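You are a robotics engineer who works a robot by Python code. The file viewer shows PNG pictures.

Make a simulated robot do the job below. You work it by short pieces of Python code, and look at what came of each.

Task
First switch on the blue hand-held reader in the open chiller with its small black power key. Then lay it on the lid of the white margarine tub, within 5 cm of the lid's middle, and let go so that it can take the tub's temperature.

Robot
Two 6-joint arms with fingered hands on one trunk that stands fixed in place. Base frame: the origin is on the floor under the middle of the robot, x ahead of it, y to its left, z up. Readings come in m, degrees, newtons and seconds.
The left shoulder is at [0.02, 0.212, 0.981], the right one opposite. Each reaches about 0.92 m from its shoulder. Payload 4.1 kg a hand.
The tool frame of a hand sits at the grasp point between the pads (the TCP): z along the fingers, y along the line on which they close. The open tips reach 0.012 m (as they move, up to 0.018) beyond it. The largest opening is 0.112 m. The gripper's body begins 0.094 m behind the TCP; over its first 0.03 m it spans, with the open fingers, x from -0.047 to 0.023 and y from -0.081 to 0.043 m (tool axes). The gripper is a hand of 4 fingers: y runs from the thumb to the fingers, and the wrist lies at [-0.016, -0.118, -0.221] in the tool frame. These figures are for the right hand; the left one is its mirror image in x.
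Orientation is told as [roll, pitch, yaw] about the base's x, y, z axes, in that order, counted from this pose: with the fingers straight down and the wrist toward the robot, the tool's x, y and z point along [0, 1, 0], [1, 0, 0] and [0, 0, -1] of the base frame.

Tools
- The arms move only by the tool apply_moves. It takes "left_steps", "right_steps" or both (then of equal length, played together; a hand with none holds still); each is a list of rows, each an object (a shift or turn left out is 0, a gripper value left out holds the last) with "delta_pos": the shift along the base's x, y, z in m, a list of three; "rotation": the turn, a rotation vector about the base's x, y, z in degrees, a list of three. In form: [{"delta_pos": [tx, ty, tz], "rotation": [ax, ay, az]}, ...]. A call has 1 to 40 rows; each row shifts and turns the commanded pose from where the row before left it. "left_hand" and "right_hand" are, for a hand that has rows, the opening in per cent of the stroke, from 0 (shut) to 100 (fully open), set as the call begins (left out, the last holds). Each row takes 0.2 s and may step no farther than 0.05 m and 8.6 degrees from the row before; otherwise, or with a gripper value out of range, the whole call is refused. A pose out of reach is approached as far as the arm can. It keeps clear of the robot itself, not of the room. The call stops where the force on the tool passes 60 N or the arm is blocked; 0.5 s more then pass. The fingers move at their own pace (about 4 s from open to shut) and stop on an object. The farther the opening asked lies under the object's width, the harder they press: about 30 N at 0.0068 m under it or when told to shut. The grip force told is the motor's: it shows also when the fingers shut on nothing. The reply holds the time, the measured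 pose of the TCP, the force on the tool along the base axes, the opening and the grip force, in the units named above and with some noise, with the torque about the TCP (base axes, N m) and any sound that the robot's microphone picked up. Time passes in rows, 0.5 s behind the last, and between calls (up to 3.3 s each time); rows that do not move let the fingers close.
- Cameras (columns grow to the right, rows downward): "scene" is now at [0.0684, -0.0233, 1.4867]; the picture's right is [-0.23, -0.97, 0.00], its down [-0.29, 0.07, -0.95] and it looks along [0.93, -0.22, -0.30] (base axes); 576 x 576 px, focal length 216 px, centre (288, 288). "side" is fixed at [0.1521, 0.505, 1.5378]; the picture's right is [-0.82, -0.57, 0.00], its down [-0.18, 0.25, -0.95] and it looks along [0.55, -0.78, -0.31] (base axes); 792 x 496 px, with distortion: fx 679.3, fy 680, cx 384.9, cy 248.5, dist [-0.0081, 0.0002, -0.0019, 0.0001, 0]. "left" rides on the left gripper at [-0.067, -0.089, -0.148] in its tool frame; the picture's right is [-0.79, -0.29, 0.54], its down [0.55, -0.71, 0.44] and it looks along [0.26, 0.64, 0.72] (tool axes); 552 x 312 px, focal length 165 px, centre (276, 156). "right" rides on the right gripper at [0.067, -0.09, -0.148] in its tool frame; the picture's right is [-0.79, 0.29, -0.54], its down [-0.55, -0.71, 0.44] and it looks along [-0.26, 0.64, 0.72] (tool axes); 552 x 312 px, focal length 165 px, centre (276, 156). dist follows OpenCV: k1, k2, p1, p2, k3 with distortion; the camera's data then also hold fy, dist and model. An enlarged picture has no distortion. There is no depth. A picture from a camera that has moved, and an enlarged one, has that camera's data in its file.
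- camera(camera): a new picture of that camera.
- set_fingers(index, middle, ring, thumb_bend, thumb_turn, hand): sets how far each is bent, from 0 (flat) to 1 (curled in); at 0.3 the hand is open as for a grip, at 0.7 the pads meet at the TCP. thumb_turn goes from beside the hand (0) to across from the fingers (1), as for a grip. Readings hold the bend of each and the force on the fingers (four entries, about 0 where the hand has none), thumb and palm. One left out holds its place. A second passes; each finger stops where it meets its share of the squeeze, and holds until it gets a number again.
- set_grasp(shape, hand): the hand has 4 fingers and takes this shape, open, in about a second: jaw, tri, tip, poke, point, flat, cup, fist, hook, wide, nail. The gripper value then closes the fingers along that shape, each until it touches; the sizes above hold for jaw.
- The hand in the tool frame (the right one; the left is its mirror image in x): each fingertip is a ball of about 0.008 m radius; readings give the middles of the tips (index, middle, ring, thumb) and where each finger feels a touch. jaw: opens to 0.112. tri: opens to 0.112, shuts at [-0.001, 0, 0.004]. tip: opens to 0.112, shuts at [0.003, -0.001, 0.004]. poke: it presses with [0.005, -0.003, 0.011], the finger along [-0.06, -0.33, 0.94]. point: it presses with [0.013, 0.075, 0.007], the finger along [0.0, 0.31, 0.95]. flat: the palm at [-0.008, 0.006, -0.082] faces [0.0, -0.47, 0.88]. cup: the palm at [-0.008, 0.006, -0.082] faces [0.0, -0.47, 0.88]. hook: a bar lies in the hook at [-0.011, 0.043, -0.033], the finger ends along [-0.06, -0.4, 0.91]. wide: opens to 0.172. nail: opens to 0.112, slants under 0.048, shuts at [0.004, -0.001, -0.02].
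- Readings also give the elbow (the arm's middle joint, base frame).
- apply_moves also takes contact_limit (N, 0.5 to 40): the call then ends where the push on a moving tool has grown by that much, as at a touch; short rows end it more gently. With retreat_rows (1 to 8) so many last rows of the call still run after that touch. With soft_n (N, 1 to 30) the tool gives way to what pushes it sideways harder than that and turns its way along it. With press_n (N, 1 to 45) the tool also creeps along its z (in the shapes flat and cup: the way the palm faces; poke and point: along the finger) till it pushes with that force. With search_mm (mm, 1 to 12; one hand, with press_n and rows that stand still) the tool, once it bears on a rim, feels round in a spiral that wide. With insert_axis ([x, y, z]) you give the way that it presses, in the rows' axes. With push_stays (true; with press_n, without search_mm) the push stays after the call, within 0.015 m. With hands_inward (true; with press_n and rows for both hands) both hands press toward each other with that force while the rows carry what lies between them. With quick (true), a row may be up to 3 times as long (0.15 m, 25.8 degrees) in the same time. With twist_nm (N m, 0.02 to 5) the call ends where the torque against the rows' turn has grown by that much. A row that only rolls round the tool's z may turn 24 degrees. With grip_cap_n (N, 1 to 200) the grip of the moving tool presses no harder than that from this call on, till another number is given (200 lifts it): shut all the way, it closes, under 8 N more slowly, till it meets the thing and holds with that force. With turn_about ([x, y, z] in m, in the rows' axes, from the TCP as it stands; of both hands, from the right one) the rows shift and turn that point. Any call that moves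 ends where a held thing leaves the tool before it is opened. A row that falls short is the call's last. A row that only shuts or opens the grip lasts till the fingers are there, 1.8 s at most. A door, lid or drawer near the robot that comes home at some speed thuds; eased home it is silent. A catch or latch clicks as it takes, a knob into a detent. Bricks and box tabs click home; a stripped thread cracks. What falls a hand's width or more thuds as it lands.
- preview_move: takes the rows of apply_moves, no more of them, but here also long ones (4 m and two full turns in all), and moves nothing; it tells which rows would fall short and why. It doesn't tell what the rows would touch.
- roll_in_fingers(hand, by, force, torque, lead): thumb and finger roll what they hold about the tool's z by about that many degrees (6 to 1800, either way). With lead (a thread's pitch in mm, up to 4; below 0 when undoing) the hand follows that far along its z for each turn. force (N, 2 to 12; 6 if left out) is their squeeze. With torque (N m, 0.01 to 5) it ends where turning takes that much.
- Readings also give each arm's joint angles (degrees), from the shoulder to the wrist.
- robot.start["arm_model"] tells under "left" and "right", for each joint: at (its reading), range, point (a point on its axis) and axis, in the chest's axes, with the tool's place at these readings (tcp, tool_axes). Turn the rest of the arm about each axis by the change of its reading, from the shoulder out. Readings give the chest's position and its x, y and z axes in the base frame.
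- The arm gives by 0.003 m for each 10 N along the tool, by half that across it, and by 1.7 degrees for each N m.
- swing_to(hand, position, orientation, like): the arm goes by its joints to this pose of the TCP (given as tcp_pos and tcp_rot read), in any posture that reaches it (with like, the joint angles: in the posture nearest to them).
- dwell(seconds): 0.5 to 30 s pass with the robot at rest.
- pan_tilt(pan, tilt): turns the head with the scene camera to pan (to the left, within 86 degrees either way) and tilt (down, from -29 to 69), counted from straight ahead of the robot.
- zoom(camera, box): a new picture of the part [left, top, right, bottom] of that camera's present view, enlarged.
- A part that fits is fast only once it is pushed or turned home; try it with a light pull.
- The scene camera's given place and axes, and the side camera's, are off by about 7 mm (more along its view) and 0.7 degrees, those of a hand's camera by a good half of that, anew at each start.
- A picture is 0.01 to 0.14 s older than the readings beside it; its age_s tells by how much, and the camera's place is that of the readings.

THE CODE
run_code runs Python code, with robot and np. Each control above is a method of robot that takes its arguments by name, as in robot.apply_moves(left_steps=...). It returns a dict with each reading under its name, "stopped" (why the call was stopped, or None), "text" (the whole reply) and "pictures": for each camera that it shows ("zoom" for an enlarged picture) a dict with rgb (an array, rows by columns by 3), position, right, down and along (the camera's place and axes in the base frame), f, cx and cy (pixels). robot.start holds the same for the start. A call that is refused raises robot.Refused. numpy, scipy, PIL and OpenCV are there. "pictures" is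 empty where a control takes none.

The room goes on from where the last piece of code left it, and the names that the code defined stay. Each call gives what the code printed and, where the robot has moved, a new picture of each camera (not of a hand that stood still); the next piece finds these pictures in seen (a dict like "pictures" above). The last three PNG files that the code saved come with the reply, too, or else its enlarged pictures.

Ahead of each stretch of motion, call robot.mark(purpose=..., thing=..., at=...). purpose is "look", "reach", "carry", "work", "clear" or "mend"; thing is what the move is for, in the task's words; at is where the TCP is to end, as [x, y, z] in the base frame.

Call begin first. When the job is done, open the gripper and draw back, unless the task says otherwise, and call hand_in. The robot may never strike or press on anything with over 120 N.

Request:
begin()

```text
The code runs in /workdir/runs/start0.
t: 0.0
left_tcp_pos: [0.3113, 0.0794, 1.348]
left_tcp_rot: [-0.1, 0.0, -3.5]
left_wrist_force: [0.0, -0.5, -0.9]
left_ft_torque: [-0.01, 0.01, -0.01]
left_width: 0.1115
left_finger_force: 0.1
left_shape: jaw
left_bend: [0.3, 0.3, 0.3, 0.3, 0.97]
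left_finger forces: [0.0, 0.0, 0.0, 0.0, 0.0, 0.0]
left_fingertips: [[-0.0121, 0.0631, 0.0039], [0.0116, 0.0642, 0.0046], [0.034, 0.0634, 0.0004], [0.0, -0.0639, 0.0015]]
left_joint angles: [-67.9, 10.0, 0.0, 63.3, -41.5, 102.4, 46.8]
left_elbow: [0.0591, 0.2463, 1.3477]
right_tcp_pos: [0.3351, -0.2066, 1.348]
right_tcp_rot: [-0.1, 0.0, -3.5]
right_wrist_force: [-0.6, 0.4, 0.5]
right_ft_torque: [-0.01, 0.03, 0.02]
right_width: 0.1118
right_finger_force: 0.2
right_shape: jaw
right_bend: [0.3, 0.3, 0.3, 0.3, 0.97]
right_finger forces: [0.1, 0.0, 0.0, 0.1, 0.0, 0.0]
right_fingertips: [[0.0124, 0.0632, 0.0034], [-0.0108, 0.0644, 0.0042], [-0.0338, 0.0634, -0.0001], [-0.0001, -0.0637, 0.0021]]
right_joint angles: [-54.9, 1.8, 0.0, 65.2, -43.1, 101.7, 38.1]
right_elbow: [0.0464, -0.302, 1.3431]
chest position: [0.0006, -0.0002, 0.9805]
chest axes: [[1.0, 0.0, 0.0], [0.0, 1.0, 0.0], [0.0, 0.0, 1.0]]
head pan, tilt: [-13.4, 17.6]
at 0 s; pictures: scene, right, left, side
```

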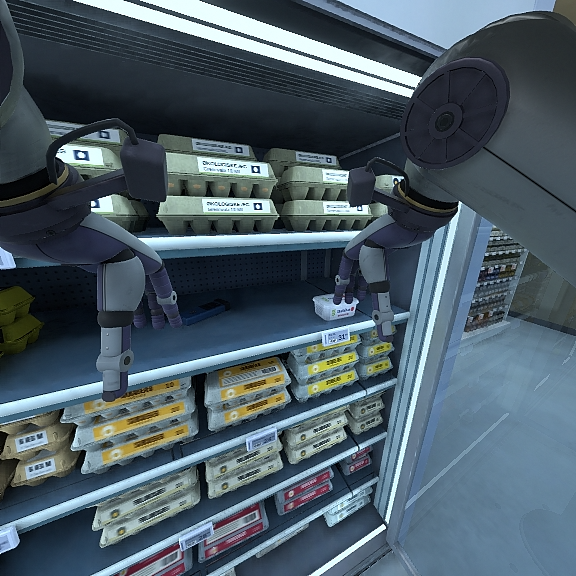

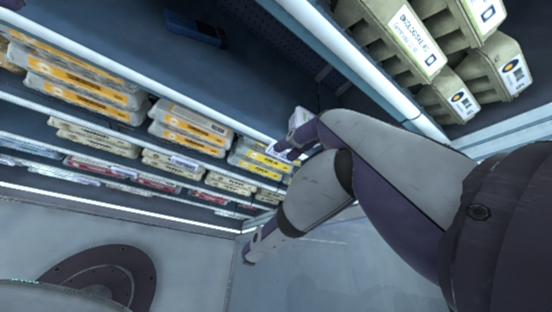

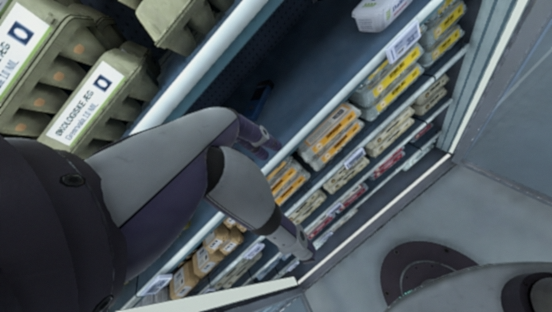

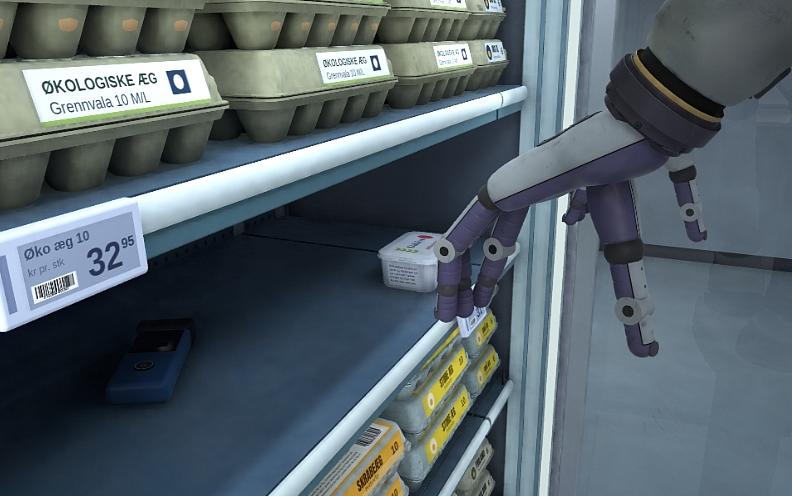

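```python
import json
from PIL import Image
print({k:v for k,v in robot.start.items() if k not in('pictures','text')})
for k,p in robot.start['pictures'].items():
    print(k,{a:(b if a!='rgb' else b.shape) for a,b in p.items()})
z1=robot.zoom(camera='side',box=[80,290,220,430])['pictures']['zoom']
z2=robot.zoom(camera='scene',box=[160,270,256,366])['pictures']['zoom']
z3=robot.zoom(camera='right',box=[150,0,250,70])['pictures']['zoom']
for i,z in enumerate([z1,z2,z3]):
    print({a:(b if a!='rgb' else b.shape) for a,b in z.items()})
    im=(255*(z['rgb']/255.)**0.6).astype(np.uint8)
    Image.fromarray(im).save(f'z{i}.png')
```

```text
{'stopped': None, 't': 0.0, 'left_tcp_pos': [0.3113, 0.0794, 1.348], 'left_tcp_rot': [-0.1, 0.0, -3.5], 'left_wrist_force': [0.0, -0.5, -0.9], 'left_ft_torque': [-0.01, 0.01, -0.01], 'left_width': 0.1115, 'left_finger_force': 0.1, 'left_shape': 'jaw', 'left_bend': [0.3, 0.3, 0.3, 0.3, 0.97], 'left_finger forces': [0.0, 0.0, 0.0, 0.0, 0.0, 0.0], 'left_fingertips': [[-0.0121, 0.0631, 0.0039], [0.0116, 0.0642, 0.0046], [0.034, 0.0634, 0.0004], [0.0, -0.0639, 0.0015]], 'left_joint angles': [-67.9, 10.0, 0.0, 63.3, -41.5, 102.4, 46.8], 'left_elbow': [0.0591, 0.2463, 1.3477], 'right_tcp_pos': [0.3351, -0.2066, 1.348], 'right_tcp_rot': [-0.1, 0.0, -3.5], 'right_wrist_force': [-0.6, 0.4, 0.5], 'right_ft_torque': [-0.01, 0.03, 0.02], 'right_width': 0.1118, 'right_finger_force': 0.2, 'right_shape': 'jaw', 'right_bend': [0.3, 0.3, 0.3, 0.3, 0.97], 'right_finger forces': [0.1, 0.0, 0.0, 0.1, 0.0, 0.0], 'right_fingertips': [[0.0124, 0.0632, 0.0034], [-0.0108, 0.0644, 0.0042], [-0.0338, 0.0634, -0.0001], [-0.0001, -0.0637, 0.0021]], 'right_joint angles': [-54.9, 1.8, 0.0, 65.2, -43.1, 101.7, 38.1], 'right_elbow': [0.0464, -0.302, 1.3431], 'chest position':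 [0.0006, -0.0002, 0.9805], 'chest axes': [[1.0, 0.0, 0.0], [0.0, 1.0, 0.0], [0.0, 0.0, 1.0]], 'head pan, tilt': [-13.4, 17.6], 'arm_model': {'left': {'at': [-67.87, 9.95, 0.0, 63.35, -41.47, 102.41, 46.79], 'range': [[-129.0, 129.0], [-84.0, 118.0], [0.0, 0.0], [2.0, 147.0], [-164.0, 164.0], [-115.0, 115.0], [-172.0, 172.0]], 'point': [[0.02, 0.1566, -0.1514], [0.02, 0.2119, 0.0], [0.0273, 0.2328, 0.1095], [0.0577, 0.2483, 0.3703], [0.0862, 0.2033, 0.4513], [0.194, 0.1035, 0.5883], [0.2361, 0.101, 0.5324]], 'axis': [[0.0, 0.3429, 0.9394], [0.9264, 0.3538, -0.1292], [0.0, 0.0, 0.0], [0.9264, 0.3538, -0.1292], [-0.3608, 0.735, -0.5741], [0.6225, 0.6482, 0.4386], [-0.6007, 0.0365, 0.7986]], 'slides': [False, False, False, False, False, False, False], 'tcp': [0.311, 0.0799, 0.367], 'tool_axes': [[0.0606, 0.9982, -0.0001], [0.9982, -0.0606, 0.0], [0.0, -0.0001, -1.0]]}, 'right': {'at': [-54.94, 1.77, 0.0, 65.19, -43.08, 101.71, 38.12], 'range': [[-129.0, 129.0], [-84.0, 118.0], [0.0, 0.0], [2.0, 147.0], [-164.0, 164.0], [-115.0, 115.0], [-172.0, 172.0]], 'point': [[0.02, -0.1566, -0.1514], [0.02, -0.2119, 0.0], [0.022, -0.2475, 0.1058], [0.0475, -0.3024, 0.3619], [0.0868, -0.2732, 0.4455], [0.2155, -0.2148, 0.5883], [0.2576, -0.2173, 0.5324]], 'axis': [[0.0, 0.3429, -0.9394], [-0.8186, 0.5396, 0.197], [0.0, 0.0, 0.0], [-0.8186, 0.5396, 0.197], [0.5286, 0.5733, 0.626], [-0.4443, 0.8152, -0.3715], [0.601, -0.0363, -0.7984]], 'slides': [False, False, False, False, False, False, False], 'tcp': [0.3346, -0.2054, 0.367], 'tool_axes': [[0.0606, 0.9982, 0.0002], [0.9982, -0.0606, 0.0004], [0.0004, 0.0002, -1.0]]}}}
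scene {'position': array([ 0.0684, -0.0233,  1.4867]), 'right': array([-0.2311, -0.9729,  0.    ]), 'down': array([-0.2944,  0.0699, -0.9531]), 'along': array([ 0.9273, -0.2203, -0.3025]), 'f': 215.9, 'cx': 288.0, 'cy': 288.0, 'age_s': 0.09, 'rgb': (576, 576, 3)}
right {'position': array([ 0.2503, -0.1325,  1.4965]), 'right': array([ 0.2374, -0.8089,  0.5379]), 'down': array([-0.7428, -0.508 , -0.4361]), 'along': array([ 0.626 , -0.2961, -0.7214]), 'f': 164.8, 'cx': 276.0, 'cy': 156.0, 'age_s': 0.096, 'rgb': (312, 552, 3)}
left {'position': array([0.2182, 0.0167, 1.4961]), 'right': array([-0.332 , -0.774 , -0.5392]), 'down': array([-0.6762,  0.5938, -0.4362]), 'along': array([ 0.6578,  0.2198, -0.7205]), 'f': 164.8, 'cx': 276.0, 'cy': 156.0, 'age_s': 0.072, 'rgb': (312, 552, 3)}
side {'position': array([0.1521, 0.505 , 1.5378]), 'right': array([-0.8185, -0.5745,  0.    ]), 'down': array([-0.1753,  0.2497, -0.9523]), 'along': array([ 0.5471, -0.7795, -0.3051]), 'f': 679.3, 'cx': 384.9, 'cy': 248.5, 'fy': 680.0, 'dist': array([-0.0081,  0.0002, -0.0019,  0.0001,  0.    ]), 'model': 'radial', 'age_s': 0.066, 'rgb': (496, 792, 3)}
{'position': array([0.1521, 0.505 , 1.5378]), 'right': array([-0.8185, -0.5745,  0.    ]), 'down': array([-0.1753,  0.2497, -0.9523]), 'along': array([ 0.5471, -0.7795, -0.3051]), 'f': 2405.2, 'cx': 1229.7, 'cy': -147.4, 'age_s': 0.066, 'rgb': (498, 792, 3)}
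{'position': array([ 0.0684, -0.0233,  1.4867]), 'right': array([-0.2311, -0.9729,  0.    ]), 'down': array([-0.2944,  0.0699, -0.9531]), 'along': array([ 0.9273, -0.2203, -0.3025]), 'f': 1295.6, 'cx': 768.0, 'cy': 108.0, 'age_s': 0.09, 'rgb': (576, 576, 3)}
{'position': array([ 0.2503, -0.1325,  1.4965]), 'right': array([ 0.2374, -0.8089,  0.5379]), 'down': array([-0.7428, -0.508 , -0.4361]), 'along': array([ 0.626 , -0.2961, -0.7214]), 'f': 734.5, 'cx': 614.7, 'cy': 695.3, 'age_s': 0.096, 'rgb': (312, 552, 3)}
at 0 s; pictures: z0.png, z1.png, z2.png
```

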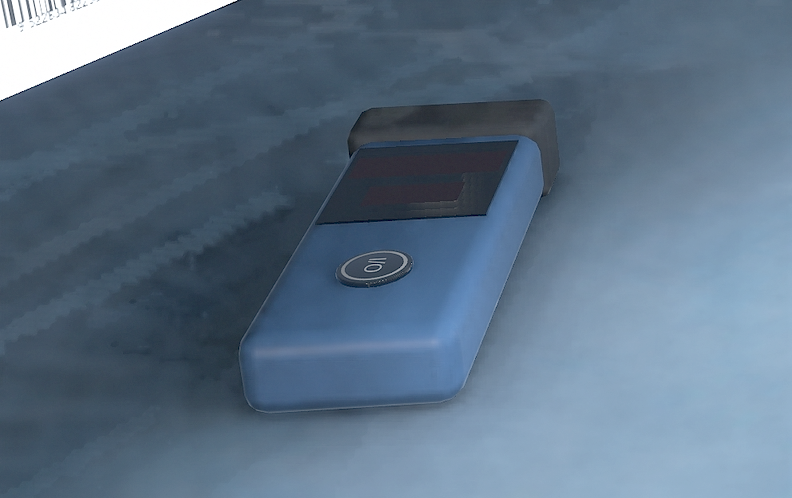

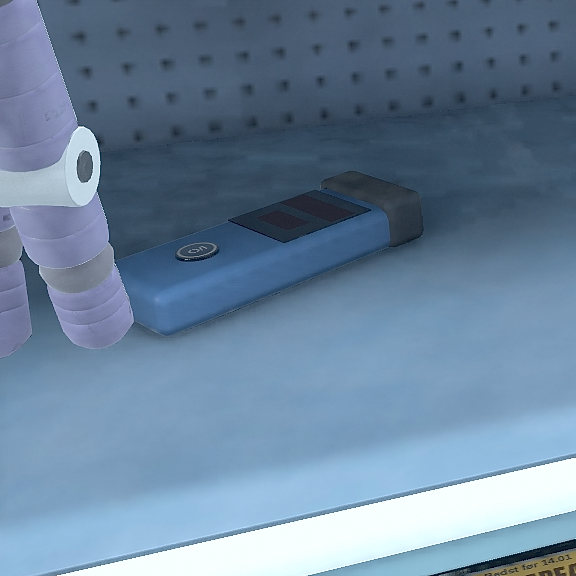

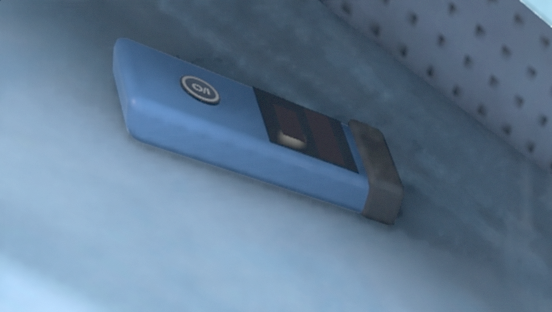

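```python
def ray(p,u,v):
    d=p['along']+p['right']*(u-p['cx'])/p['f']+p['down']*(v-p['cy'])/p.get('fy',p['f'])
    return np.array(p['position']),d/np.linalg.norm(d)
def tri(*obs):
    A=np.zeros((3,3));b=np.zeros(3);R=[]
    for p,u,v in obs:
        o,d=ray(p,u,v);M=np.eye(3)-np.outer(d,d);A+=M;b+=M@o;R.append((o,M))
    x=np.linalg.solve(A,b)
    return x.round(4),[round(float(np.linalg.norm(M@(x-o))),4) for o,M in R]
def onz(p,u,v,z):
    o,d=ray(p,u,v);return (o+d*(z-o[2])/d[2]).round(4)
def proj(p,X):
    q=np.array(X)-p['position'];w=q@p['along']
    return np.array([p['cx']+p['f']*(q@p['right'])/w,p['cy']+p.get('fy',p['f'])*(q@p['down'])/w]).T
def save(z,n,g=0.6):
    Image.fromarray((255*(z['rgb']/255.)**g).astype(np.uint8)).save(n)
def zm(c,b): return robot.zoom(camera=c,box=b)['pictures']['zoom']
print('key',tri((z1,373,265),(z2,197,249.5),(z3,201,88)))
print('key s/sc',tri((z1,373,265),(z2,197,249.5)))
print('key s/r',tri((z1,373,265),(z3,201,88)))
print('disp near L',tri((z1,315,223),(z2,228,220),(z3,254,87)))
print('disp near R',tri((z1,486,214),(z2,284,242),(z3,271,142)))
print('disp far R',tri((z1,519,141),(z2,371,209),(z3,359,174)))
print('disp far L',tri((z1,360,148),(z2,315,190),(z3,340,122)))
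print('bottom corner',tri((z1,457,400),(z2,165,335),(z3,130,135)))
z4=zm('side',[350,200,490,310]);z5=zm('scene',[290,260,386,356]);z6=zm('left',[330,0,440,62])
for i,z in enumerate([z4,z5,z6]): save(z,f'z{i}.png',0.9)
```

```text
key (array([0.735 , 0.122 , 1.2071]), [0.0061, 0.0072, 0.0015])
key s/sc (array([0.734 , 0.1227, 1.2082]), [0.0066, 0.0066])
key s/r (array([0.7353, 0.1221, 1.2028]), [0.0024, 0.0024])
disp near L (array([0.7769, 0.1129, 1.2055]), [0.0064, 0.0075, 0.0017])
disp near R (array([0.7371, 0.0792, 1.206 ]), [0.0061, 0.0074, 0.0018])
disp far R (array([0.7725, 0.0372, 1.2061]), [0.0064, 0.0079, 0.002])
disp far L (array([0.8119, 0.0707, 1.2057]), [0.0063, 0.0079, 0.0019])
bottom corner (array([0.6875, 0.132 , 1.1831]), [0.0068, 0.0072, 0.0009])
at 0 s; pictures: z0.png, z1.png, z2.png
```

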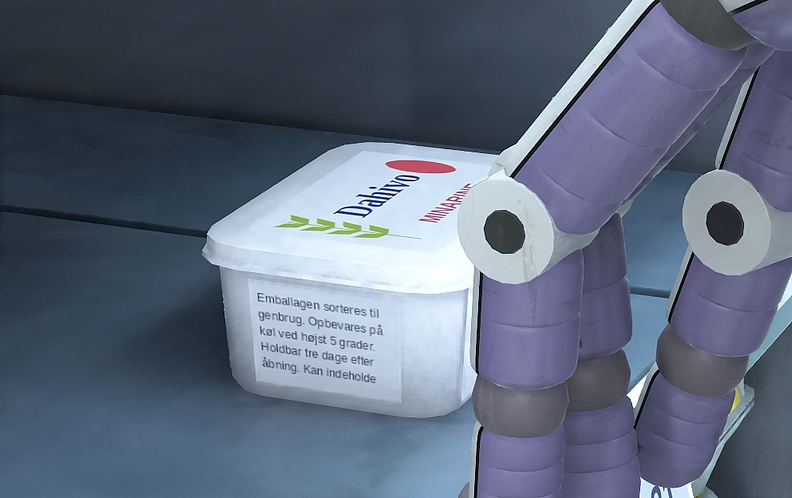

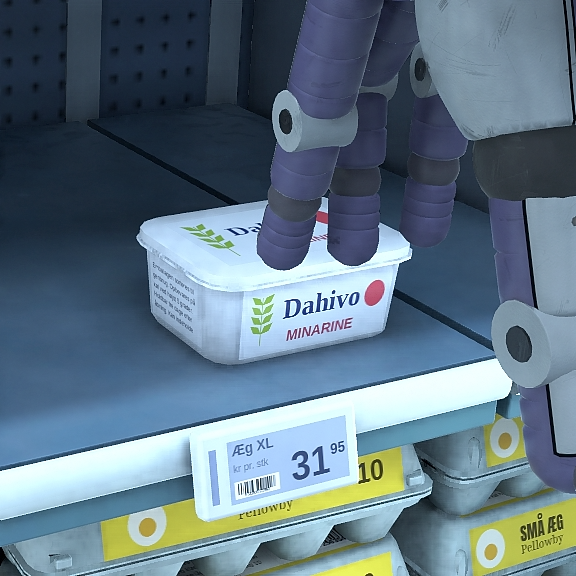

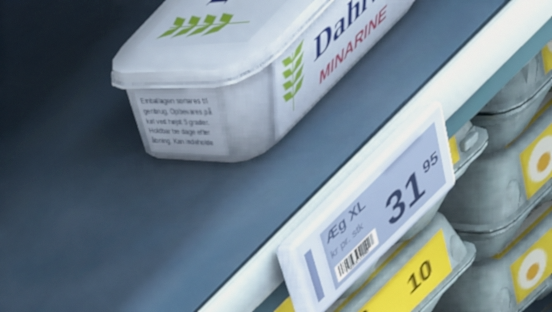

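```python
print('wheat tip',tri((z4,275,226),(z5,181,227),(z6,157,38)))
print('wheat stem',tri((z4,421,238),(z5,241,255),(z6,250,21)))
print('label E',tri((z4,258,297),(z5,153,263),(z6,141,100)))
print('lid back-left corner',tri((z4,203,252),(z5,137,238),(z6,111,80)))
print('price barcode',tri((z5,236,486),(z6,335,267)))
za=zm('side',[0,150,260,340]);zb=zm('side',[380,40,600,180]);zc=zm('scene',[0,200,200,400])
for i,z in enumerate([za,zb,zc]): save(z,f'z{i}.png',0.8)
```

```text
wheat tip (array([ 0.689 , -0.2835,  1.2363]), [0.0061, 0.0069, 0.0063])
wheat stem (array([ 0.642 , -0.2978,  1.2369]), [0.0059, 0.0065, 0.0063])
label E (array([ 0.6842, -0.2665,  1.2182]), [0.0066, 0.0073, 0.0066])
lid back-left corner (array([ 0.7037, -0.2643,  1.2279]), [0.0045, 0.0061, 0.0069])
price barcode (array([ 0.5205, -0.2416,  1.1893]), [0.0021, 0.0021])
at 0 s; pictures: z0.png, z1.png, z2.png
```

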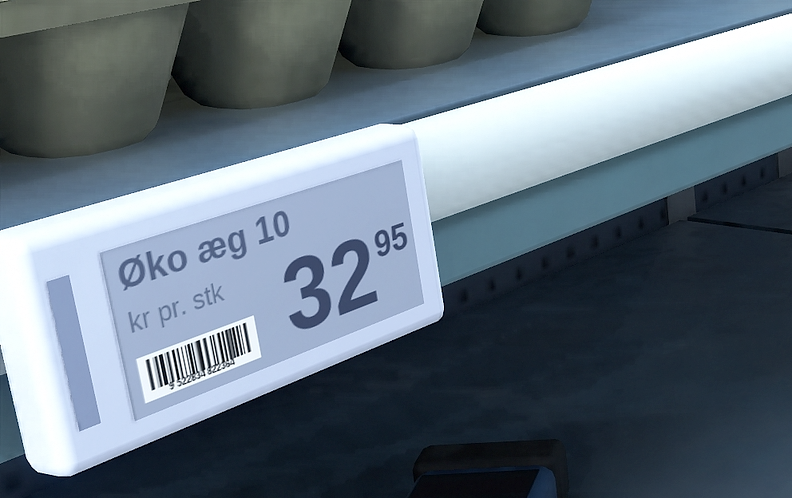

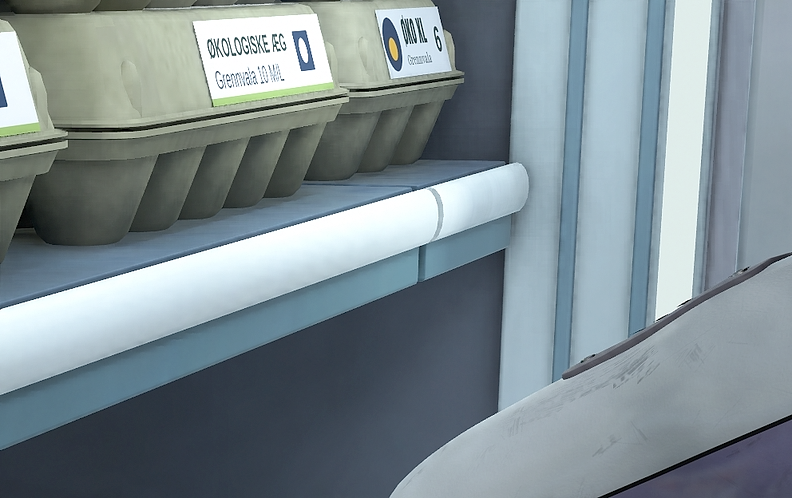

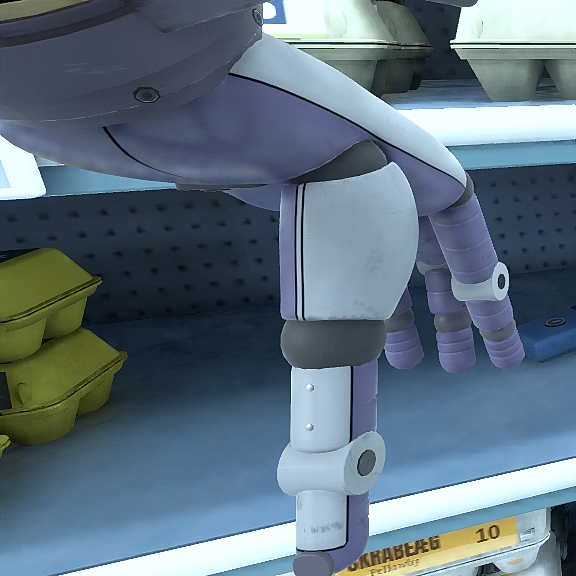

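```python
zd=zm('right',[330,40,480,160]);ze=zm('scene',[270,160,400,290]);zf=zm('left',[0,0,300,170])
for i,z in enumerate([zd,ze,zf]): save(z,f'z{i}.png',0.8)
```

```text
at 0 s; pictures: z0.png, z1.png, z2.png
```

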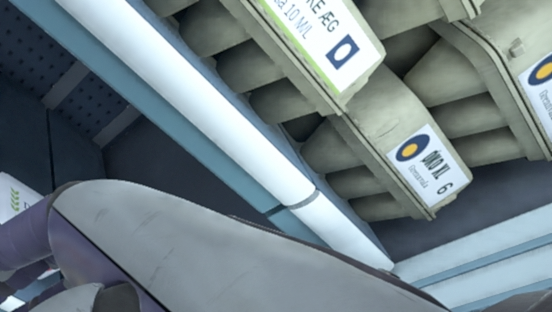

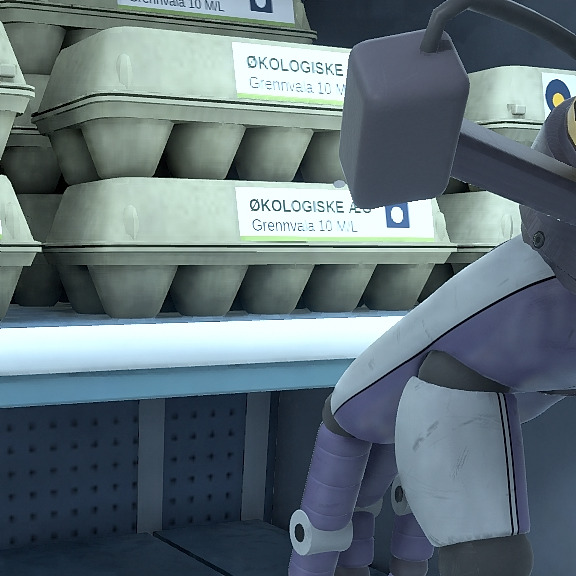

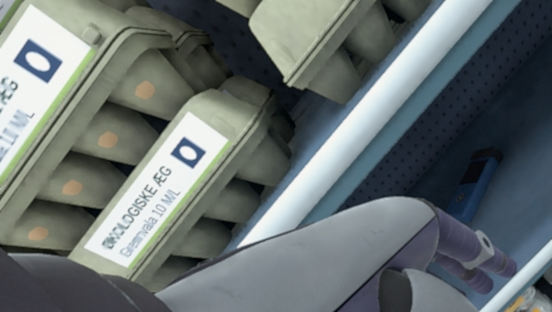

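```python
zg=zm('scene',[180,140,300,260]);zh=zm('side',[290,20,490,145]);zi=zm('scene',[0,180,130,310])
for i,z in enumerate([zg,zh,zi]): save(z,f'z{i}.png',1)
```

```text
at 0 s; pictures: z0.png, z1.png, z2.png
```

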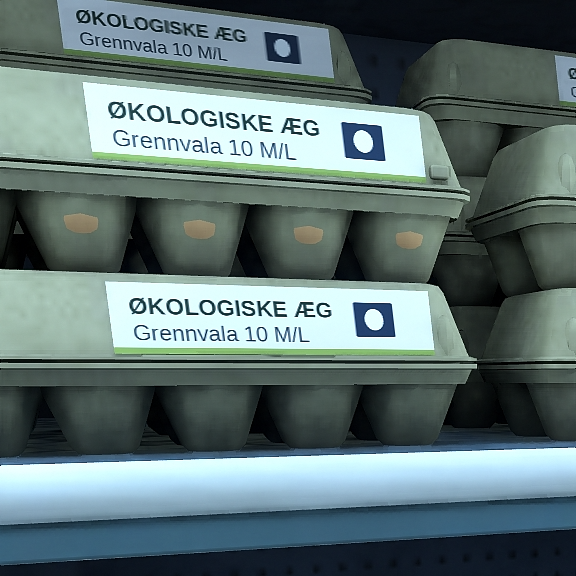

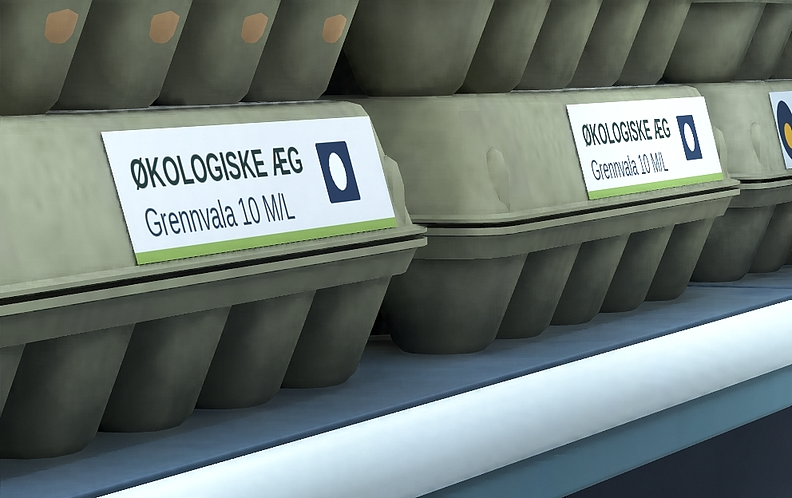

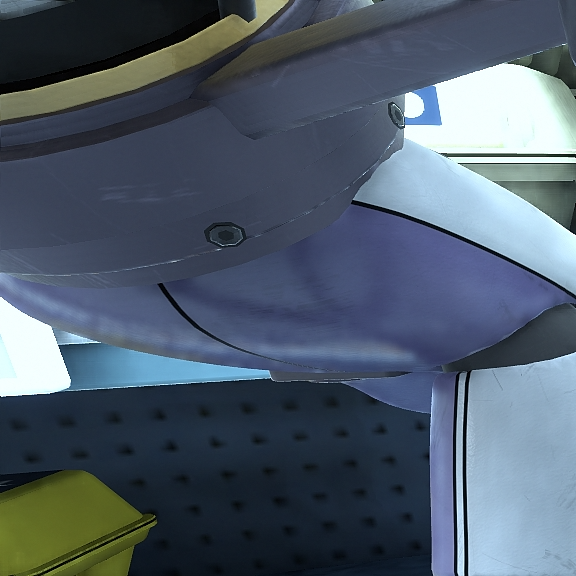

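```python
zj=zm('left',[225,65,305,125]);zk=zm('right',[330,0,552,126]);zl=zm('side',[400,100,740,380])
save(zj,'z0.png',0.5);save(zk,'z1.png',1);save(zl,'z2.png',0.8)
```

```text
at 0 s; pictures: z0.png, z1.png, z2.png
```

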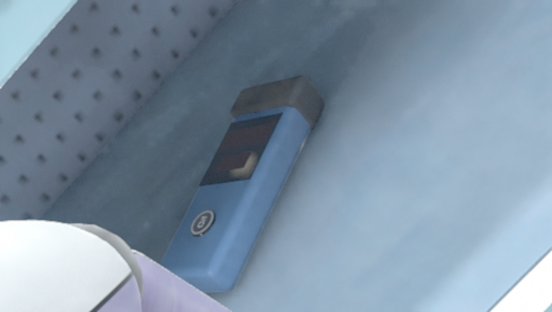

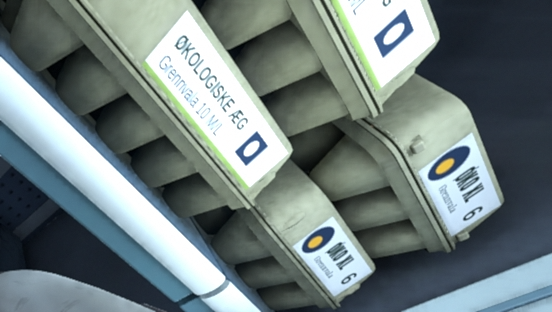

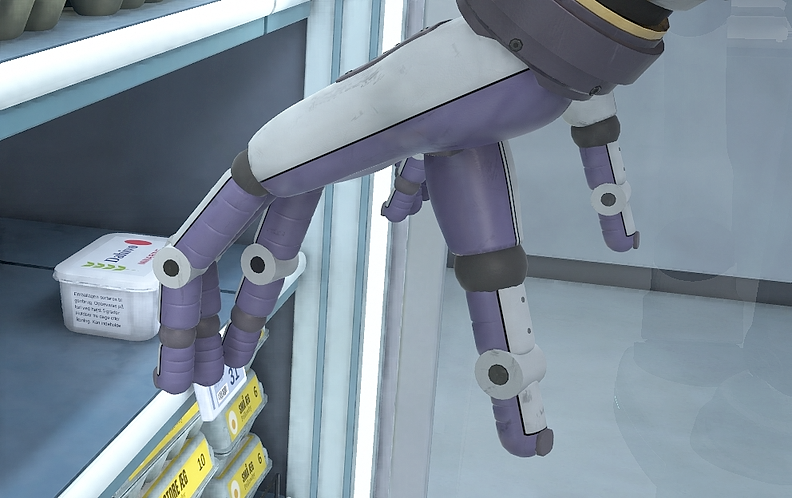

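```python
from scipy.spatial.transform import Rotation as Rot
from scipy.optimize import least_squares
R0=np.array([[0,1,0],[1,0,0],[0,0,-1.]]).T
def Rof(rpy): return Rot.from_euler('xyz',rpy,degrees=True).as_matrix()@R0
def rpyof(R): return Rot.from_matrix(R@R0.T).as_euler('xyz',degrees=True)
S=robot.start
for z,c in [(z1,'side'),(z2,'scene'),(z3,'right'),(z4,'side'),(z5,'scene'),(z6,'left'),(za,'side'),(zb,'side'),(zc,'scene'),(zd,'right'),(ze,'scene'),(zf,'left'),(zg,'scene'),(zh,'side'),(zi,'scene'),(zj,'left'),(zk,'right'),(zl,'side')]: z['cam']=c
P0=S['pictures']
for c in P0: P0[c]['cam']=c
OBS={
'key':[(z1,373,265),(z2,197,249.5),(z3,201,88),(zj,202,222)],
'dNL':[(z1,315,223),(z2,228,220),(z3,254,87),(zj,199,186)],
'dNR':[(z1,486,214),(z2,284,242),(z3,271,142),(zj,251,178)],
'dFR':[(z1,519,141),(z2,371,209),(z3,359,174),(zj,283,112)],
'dFL':[(z1,360,148),(z2,315,190),(z3,340,122),(zj,231,123)],
'wtip':[(z4,275,226),(z5,181,227),(z6,157,38)],
'wstem':[(z4,421,238),(z5,241,255),(z6,250,21)],
'E':[(z4,258,297),(z5,153,263),(z6,141,100)],
'logoA':[(zg,374,319.5),(zh,338,171),(zf,188,152)],
'ATL':[(zg,105,281),(zh,101,132),(zf,83,245)],
'logoB':[(ze,397,214),(zh,689,137),(zb,303,50),(zk,251,148),(zd,343,51)],
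'BTL':[(ze,235,187),(zh,566,104),(zk,187,10)],
'yolk':[(zb,394,52),(zd,409,150),(zk,315,241)],
'seamB':[(zb,421,281),(zd,268,215)],
'seamT':[(zb,431,188),(zd,319,190)],
'logoU':[(zg,363,141),(zf,37,61)],
'e1':[(zg,408,240),(zh,334,27),(zf,145,89)],'e2':[(zg,308,235),(zh,254,27),(zf,109,139)],'e3':[(zg,199,229),(zh,164,27),(zf,73,187)],'e4':[(zg,80,223),(zh,61,26),(zf,38,234)],
'tagBR':[(za,441,319),(zi,69,387)],
'red':[(z4,420,167),(z5,318,217)],
}
del OBS['red']
cams=['scene','side','left','right']
def corr(p,C):
    c=C[p['cam']];Rm=Rot.from_rotvec(c[3:]).as_matrix();q=dict(p)
    q['position']=p['position']+c[:3]
    for k in('right','down','along'):q[k]=Rm@p[k]
    return q
names=list(OBS)
def res(x):
    C={c:x[6*i:6*i+6] for i,c in enumerate(cams)};r=[]
    for c in cams:
        s=1 if c in('scene','side') else .55
        r+=list(C[c][:3]/(.005*s))+list(C[c][3:]/np.radians(.45*s))
    for i,n in enumerate(names):
        X=x[24+3*i:27+3*i]
        for p,u,v in OBS[n]: r+=list((proj(corr(p,C),X)-[u,v])/1.5)
    return np.array(r)
x0=np.concatenate([np.zeros(24)]+[tri(*OBS[n])[0] for n in names])
sol=least_squares(res,x0,loss='soft_l1',x_scale=.01)
C={c:sol.x[6*i:6*i+6] for i,c in enumerate(cams)}
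for c in cams: print(c,C[c][:3].round(4),np.degrees(C[c][3:]).round(2))
PT={n:sol.x[24+3*i:27+3*i] for i,n in enumerate(names)}
for n in names: print(n,PT[n].round(4),[(proj(corr(p,C),PT[n])-[u,v]).round(1).tolist() for p,u,v in OBS[n]])
import cv2
def tips(r,h): return np.array(r[h+'_tcp_pos'])+np.array(r[h+'_fingertips'])@Rof(r[h+'_tcp_rot']).T
for i,(z,h) in enumerate([(zl,'left'),(zc,'left'),(z5,'right')]):
    im=z['rgb'].copy();q=corr(z,C)
    for hh in('left','right'):
      for X in tips(S,hh):
        u,v=proj(q,X);rr=.008*q['f']/((X-q['position'])@q['along'])
        cv2.circle(im,(int(u),int(v)),int(rr),(255,0,0),1)
    Image.fromarray(im).save(f'z{i}.png')
```

```text
scene [0.0519 0.2875 0.0117] [ -7.77   3.04 -19.68]
side [-0.0154 -0.0077 -0.0223] [-0.03 -2.31  0.94]
left [-0.0041  0.001   0.0045] [0.12 0.08 0.23]
right [ 0.0038 -0.0013 -0.004 ] [ 0.02 -0.11 -0.61]
key [0.7479 0.1183 1.1984] [[-1.7, -2.5], [55.4, 1.5], [-0.7, 1.0], [-0.1, 1.9]]
dNL [0.7918 0.1088 1.1966] [[-0.6, 0.3], [24.0, -1.5], [-0.4, -0.0], [0.3, 1.1]]
dNR [0.7506 0.0746 1.1968] [[-0.9, -0.8], [54.1, 0.5], [-0.0, 0.8], [-1.1, 3.3]]
dFR [0.7884 0.0317 1.1969] [[-0.1, 1.3], [24.7, -1.5], [1.6, -0.7], [-1.4, 3.5]]
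dFL [0.8297 0.0656 1.1969] [[0.4, 2.6], [0.4, -4.7], [2.4, -1.4], [-0.4, 1.2]]
wtip [ 0.719  -0.3091  1.2204] [[0.5, -0.2], [-26.0, 2.1], [-0.1, -0.8]]
wstem [ 0.6729 -0.3281  1.2181] [[0.5, -0.2], [-19.0, 0.9], [0.1, -0.5]]
E [ 0.7141 -0.2915  1.2006] [[0.8, 0.7], [-18.7, -1.5], [0.2, -0.5]]
logoA [0.4093 0.1333 1.5069] [[-18.8, 10.4], [0.6, -1.1], [0.4, -1.1]]
ATL [0.3978 0.2037 1.5142] [[-0.0, -28.8], [0.2, 0.3], [2.9, 0.5]]
logoB [ 0.6235 -0.3574  1.5042] [[0.7, 94.7], [-0.2, -0.3], [-0.0, -0.1], [0.5, -0.4], [-0.4, -0.0]]
BTL [ 0.6033 -0.2447  1.5166] [[84.4, 89.5], [-0.6, -0.5], [-0.3, -0.4]]
yolk [ 0.6525 -0.4882  1.5007] [[0.0, -0.0], [0.1, -0.5], [-0.2, 0.5]]
seamB [ 0.6183 -0.4495  1.4069] [[-0.1, -0.6], [-0.8, 0.8]]
seamT [ 0.6127 -0.4466  1.446 ] [[-0.0, -0.4], [-0.4, 0.4]]
logoU [-896.8843  246.1064 -137.7427] [[-185.8, 0.7], [343.5, -344.3]]
e1 [0.4182 0.1211 1.5296] [[-19.7, 13.3], [0.6, -0.4], [-0.4, -2.5]]
e2 [0.4127 0.1494 1.5291] [[-4.4, -0.8], [0.8, 0.4], [0.5, -3.1]]
e3 [0.4058 0.1796 1.5285] [[1.1, -18.3], [-0.3, 1.4], [-0.3, 0.3]]
e4 [0.3994 0.2089 1.5282] [[1.2, -40.5], [-0.4, 1.4], [-0.3, 0.6]]
tagBR [0.3694 0.3453 1.4327] [[-0.3, -2.2], [-0.1, 5.5]]
at 0 s; pictures: z0.png, z1.png, z2.png
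```

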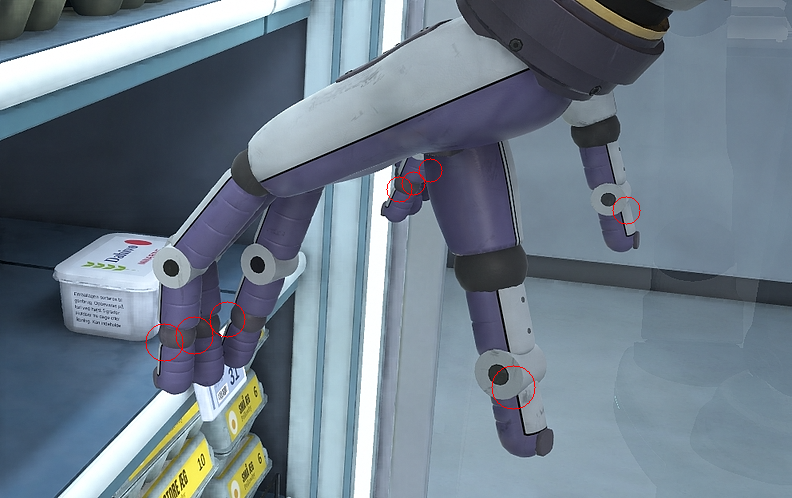

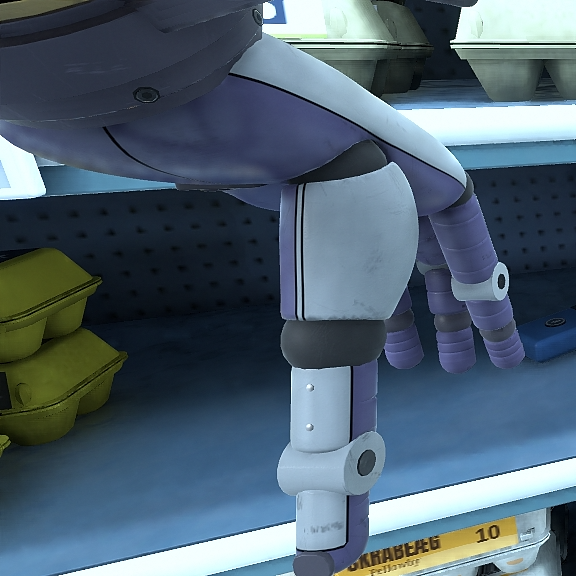

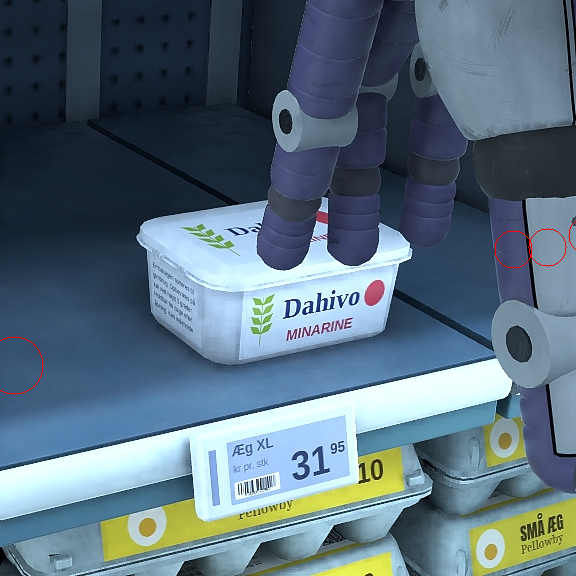

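```python
for n in ['logoA','ATL','e1','e2','e3','e4']: OBS[n]=OBS[n][:2]
del OBS['logoU']
OBS['logoL']=[(zf,188,152),(P0['side'],178.5,82),(zi,414,104)]
for n in OBS: print(n,tri(*OBS[n]))
C0={c:np.zeros(6) for c in cams}
def drawtips(C):
  for i,(z,h) in enumerate([(zl,'left'),(zc,'left'),(z5,'right')]):
    im=z['rgb'].copy();q=corr(z,C)
    for hh in('left','right'):
      for X in tips(S,hh):
        u,v=proj(q,X);rr=.008*q['f']/((X-q['position'])@q['along'])
        cv2.circle(im,(int(u),int(v)),int(rr),(255,0,0),1); print(i,hh,round(u),round(v))
    Image.fromarray(im).save(f'z{i}.png')
drawtips(C0)
```

```text
key (array([0.7364, 0.1189, 1.2059]), [0.0064, 0.0084, 0.0029, 0.0084])
dNL (array([0.7783, 0.1098, 1.2043]), [0.0067, 0.0087, 0.0025, 0.0082])
dNR (array([0.7382, 0.0759, 1.205 ]), [0.0066, 0.0087, 0.0027, 0.0088])
dFR (array([0.7736, 0.0338, 1.2054]), [0.0069, 0.0089, 0.0029, 0.0086])
dFL (array([0.8133, 0.0675, 1.2048]), [0.0068, 0.0088, 0.0031, 0.0084])
wtip (array([ 0.689 , -0.2835,  1.2363]), [0.0061, 0.0069, 0.0063])
wstem (array([ 0.642 , -0.2978,  1.2369]), [0.0059, 0.0065, 0.0063])
E (array([ 0.6842, -0.2665,  1.2182]), [0.0066, 0.0073, 0.0066])
logoA (array([ 0.5706, -0.0751,  1.51  ]), [0.0034, 0.0034])
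ATL (array([0.5544, 0.0361, 1.5226]), [0.0034, 0.0034])
logoB (array([ 0.6194, -0.3502,  1.5087]), [0.0062, 0.0019, 0.0018, 0.0016, 0.0012])
BTL (array([ 0.6024, -0.2394,  1.5224]), [0.0048, 0.0025, 0.0025])
yolk (array([ 0.6432, -0.4744,  1.5034]), [0.0009, 0.0004, 0.0007])
seamB (array([ 0.6059, -0.434 ,  1.4127]), [0.0012, 0.0012])
seamT (array([ 0.603 , -0.4334,  1.4505]), [0.0005, 0.0005])
e1 (array([ 0.5848, -0.0935,  1.5452]), [0.0034, 0.0034])
e2 (array([ 0.5762, -0.0481,  1.5449]), [0.0034, 0.0034])
e3 (array([ 0.5673, -0.0023,  1.5448]), [0.0035, 0.0035])
e4 (array([0.5583, 0.0436, 1.5447]), [0.0034, 0.0034])
tagBR (array([0.4607, 0.293 , 1.4161]), [0.0041, 0.0041])
logoL (array([0.53  , 0.2049, 1.508 ]), [0.0042, 0.0026, 0.0058])
0 left 233 345
0 left 201 362
0 left 173 369
0 left 517 428
0 right 394 207
0 right 408 200
0 right 425 186
0 right 618 237
1 left 516 359
1 left 465 363
1 left 412 360
1 left 342 550
1 right 980 295
1 right 1013 293
1 right 1049 285
1 right 1123 396
2 left -666 388
2 left -772 397
2 left -881 390
2 left -1028 787
2 right 301 255
2 right 371 251
2 right 445 234
2 right 600 464
at 0 s; pictures: z0.png, z1.png, z2.png
```

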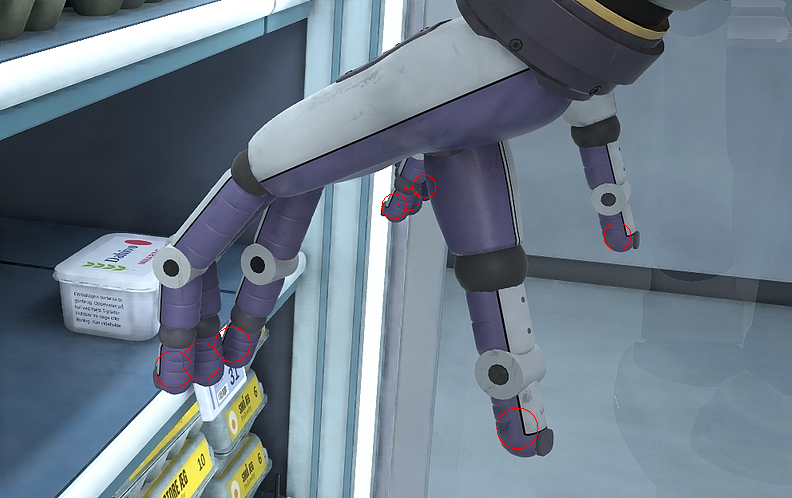

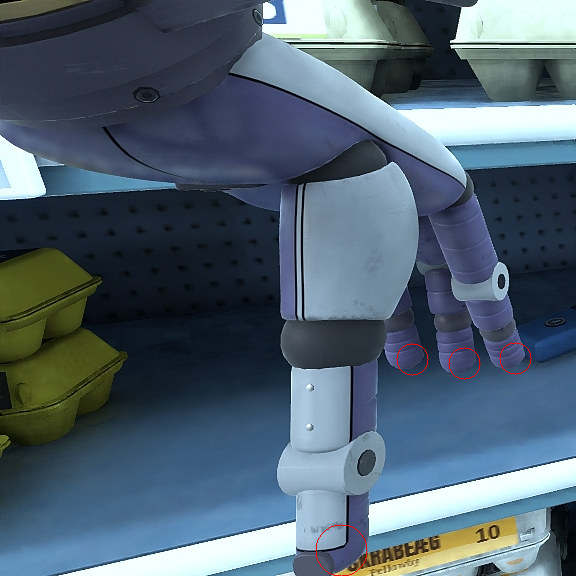

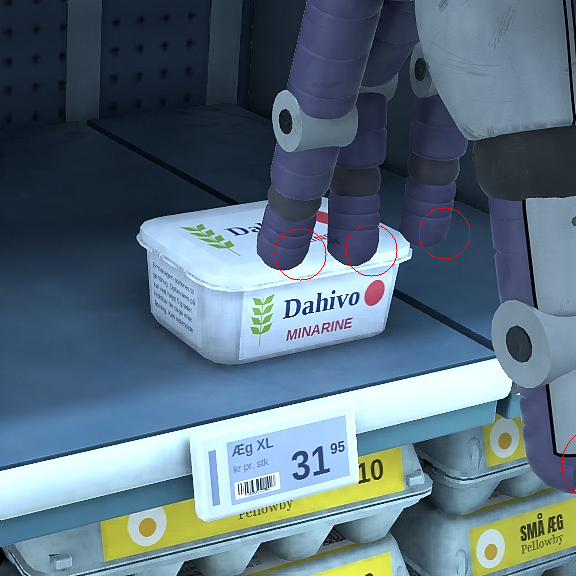

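```python
TL=tips(S,'left');TR=tips(S,'right')
ANCH=[(zl,TL[0],238,350),(zl,TL[1],206,368),(zl,TL[2],177,375),(zl,TL[3],521,436),(zl,TR[0],397,209),(zl,TR[3],620,239),
(zc,TL[0],507,351),(zc,TL[1],456,356),(zc,TL[2],404,353),(z5,TR[0],283,244),(z5,TR[1],353,240),(z5,TR[2],427,222)]
def fit():
  global C,PT,sol
  names=list(OBS)
  def res(x):
    C={c:x[6*i:6*i+6] for i,c in enumerate(cams)};r=[]
    for c in cams:
        s=1 if c in('scene','side') else .55
        r+=list(C[c][:3]/(.005*s))+list(C[c][3:]/np.radians(.45*s))
    for i,n in enumerate(names):
        X=x[24+3*i:27+3*i]
        for p,u,v in OBS[n]: r+=list((proj(corr(p,C),X)-[u,v])/1.5)
    for p,X,u,v in ANCH: r+=list((proj(corr(p,C),X)-[u,v])/3)
    return np.array(r)
  x0=np.concatenate([np.zeros(24)]+[tri(*OBS[n])[0] for n in names])
  sol=least_squares(res,x0,x_scale=.01)
  C={c:sol.x[6*i:6*i+6] for i,c in enumerate(cams)}
  sd=np.sqrt(np.diag(np.linalg.inv(sol.jac.T@sol.jac)))
  for c in cams: print(c,C[c][:3].round(4),np.degrees(C[c][3:]).round(2))
  PT={n:sol.x[24+3*i:27+3*i] for i,n in enumerate(names)}
  for i,n in enumerate(names): print(n,PT[n].round(4),sd[24+3*i:27+3*i].round(4),[(proj(corr(p,C),PT[n])-[u,v]).round(1).tolist() for p,u,v in OBS[n]])
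  print([(proj(corr(p,C),X)-[u,v]).round(1).tolist() for p,X,u,v in ANCH])
fit()
zL=zm('left',[200,110,480,268]);zL['cam']='left';zR=zm('right',[150,115,430,273]);zR['cam']='right'
for i,(z,T) in enumerate([(zL,TL),(zR,TR)]):
    im=z['rgb'].copy();q=corr(z,C)
    for X in T:
        u,v=proj(q,X);rr=.008*q['f']/((X-q['position'])@q['along'])
        cv2.circle(im,(int(u),int(v)),int(rr),(255,0,0),1); print(i,round(u),round(v))
    Image.fromarray(im).resize((1104,624)).save(f'z{i}.png')
```

```text
scene [-0.0027 -0.0043  0.    ] [-0.11  0.54  0.06]
side [ 0.0029 -0.0024 -0.0004] [-0.02 -0.41 -0.12]
left [-0.0008  0.0039  0.0016] [0.18 0.02 0.3 ]
right [-0.0012 -0.0019  0.0017] [-0.1  -0.02 -0.16]
key [0.7376 0.1189 1.2051] [0.0023 0.0014 0.0017] [[0.1, 0.0], [-0.3, -0.3], [0.2, 0.6], [-0.6, 0.1]]
dNL [0.7796 0.1097 1.2035] [0.0026 0.0015 0.0018] [[-0.1, 0.0], [0.4, -0.2], [-0.7, 0.2], [0.0, -0.3]]
dNR [0.74   0.0758 1.2039] [0.0023 0.0013 0.0017] [[0.0, -0.2], [0.7, 0.2], [-0.0, 0.2], [-1.0, 0.7]]
dFR [0.776  0.0334 1.2039] [0.0026 0.0014 0.0018] [[-0.1, -0.5], [0.1, 0.8], [0.4, -0.2], [-0.1, 0.7]]
dFL [0.8152 0.0672 1.2038] [0.0028 0.0015 0.0019] [[0.1, 0.2], [-0.2, -0.2], [0.4, -0.4], [0.3, 0.2]]
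wtip [ 0.6932 -0.2863  1.2337] [0.003  0.0021 0.0017] [[-0.1, 0.1], [-0.5, -0.0], [0.4, -0.3]]
wstem [ 0.6469 -0.3017  1.2338] [0.0028 0.0021 0.0017] [[0.1, 0.2], [-0.1, 0.2], [-0.2, -0.4]]
E [ 0.6884 -0.2693  1.2153] [0.0029 0.002  0.0018] [[-0.2, -0.6], [0.1, 0.7], [0.1, 0.3]]
logoA [ 0.574  -0.0798  1.5092] [0.0016 0.001  0.0009] [[0.0, -0.4], [-0.0, 0.2]]
ATL [0.5572 0.0327 1.5218] [0.0014 0.0009 0.0009] [[0.0, -0.3], [-0.0, 0.1]]
logoB [ 0.6228 -0.3567  1.5101] [0.0027 0.0023 0.0011] [[-0.3, 1.1], [-0.1, -0.1], [0.1, 0.1], [0.9, -0.3], [0.0, 0.0]]
BTL [ 0.6052 -0.2445  1.5228] [0.0022 0.0015 0.001 ] [[0.5, 0.1], [-0.1, 0.6], [0.5, -0.8]]
yolk [ 0.6466 -0.4824  1.5061] [0.004  0.0047 0.0013] [[0.1, -0.8], [-0.3, -0.2], [-0.6, 0.8]]
seamB [ 0.6098 -0.4423  1.4143] [0.0036 0.0044 0.0015] [[-0.1, -0.5], [-0.7, 0.6]]
seamT [ 0.6066 -0.4412  1.4527] [0.0036 0.0044 0.0013] [[0.0, 0.1], [0.1, -0.1]]
e1 [ 0.5881 -0.0983  1.5447] [0.0017 0.0011 0.001 ] [[0.1, -0.5], [-0.0, 0.3]]
e2 [ 0.5793 -0.0524  1.5444] [0.0016 0.001  0.001 ] [[0.0, -0.4], [-0.0, 0.2]]
e3 [ 0.5701 -0.0061  1.5441] [0.0015 0.0009 0.001 ] [[-0.0, 0.0], [0.0, -0.0]]
e4 [0.5609 0.0403 1.544 ] [0.0014 0.0009 0.001 ] [[0.0, -0.3], [-0.0, 0.2]]
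tagBR [0.4618 0.2914 1.4147] [0.0011 0.0012 0.0009] [[-0.1, -0.7], [-0.1, 1.2]]
logoL [0.5279 0.2054 1.508 ] [0.0015 0.0012 0.0011] [[0.3, -0.5], [0.0, 0.2], [-0.2, -0.1]]
[[-1.5, 1.1], [-1.2, 0.8], [-0.1, 1.7], [3.6, -1.6], [-0.1, 1.8], [2.0, 0.6], [0.3, -0.3], [0.7, -1.4], [0.3, -1.8], [-0.3, -1.3], [0.1, -0.9], [-0.5, 0.7]]
0 148 70
0 122 89
0 94 104
0 203 278
1 254 63
1 280 81
1 308 97
1 200 271
at 0 s; pictures: z0.png, z1.png
```

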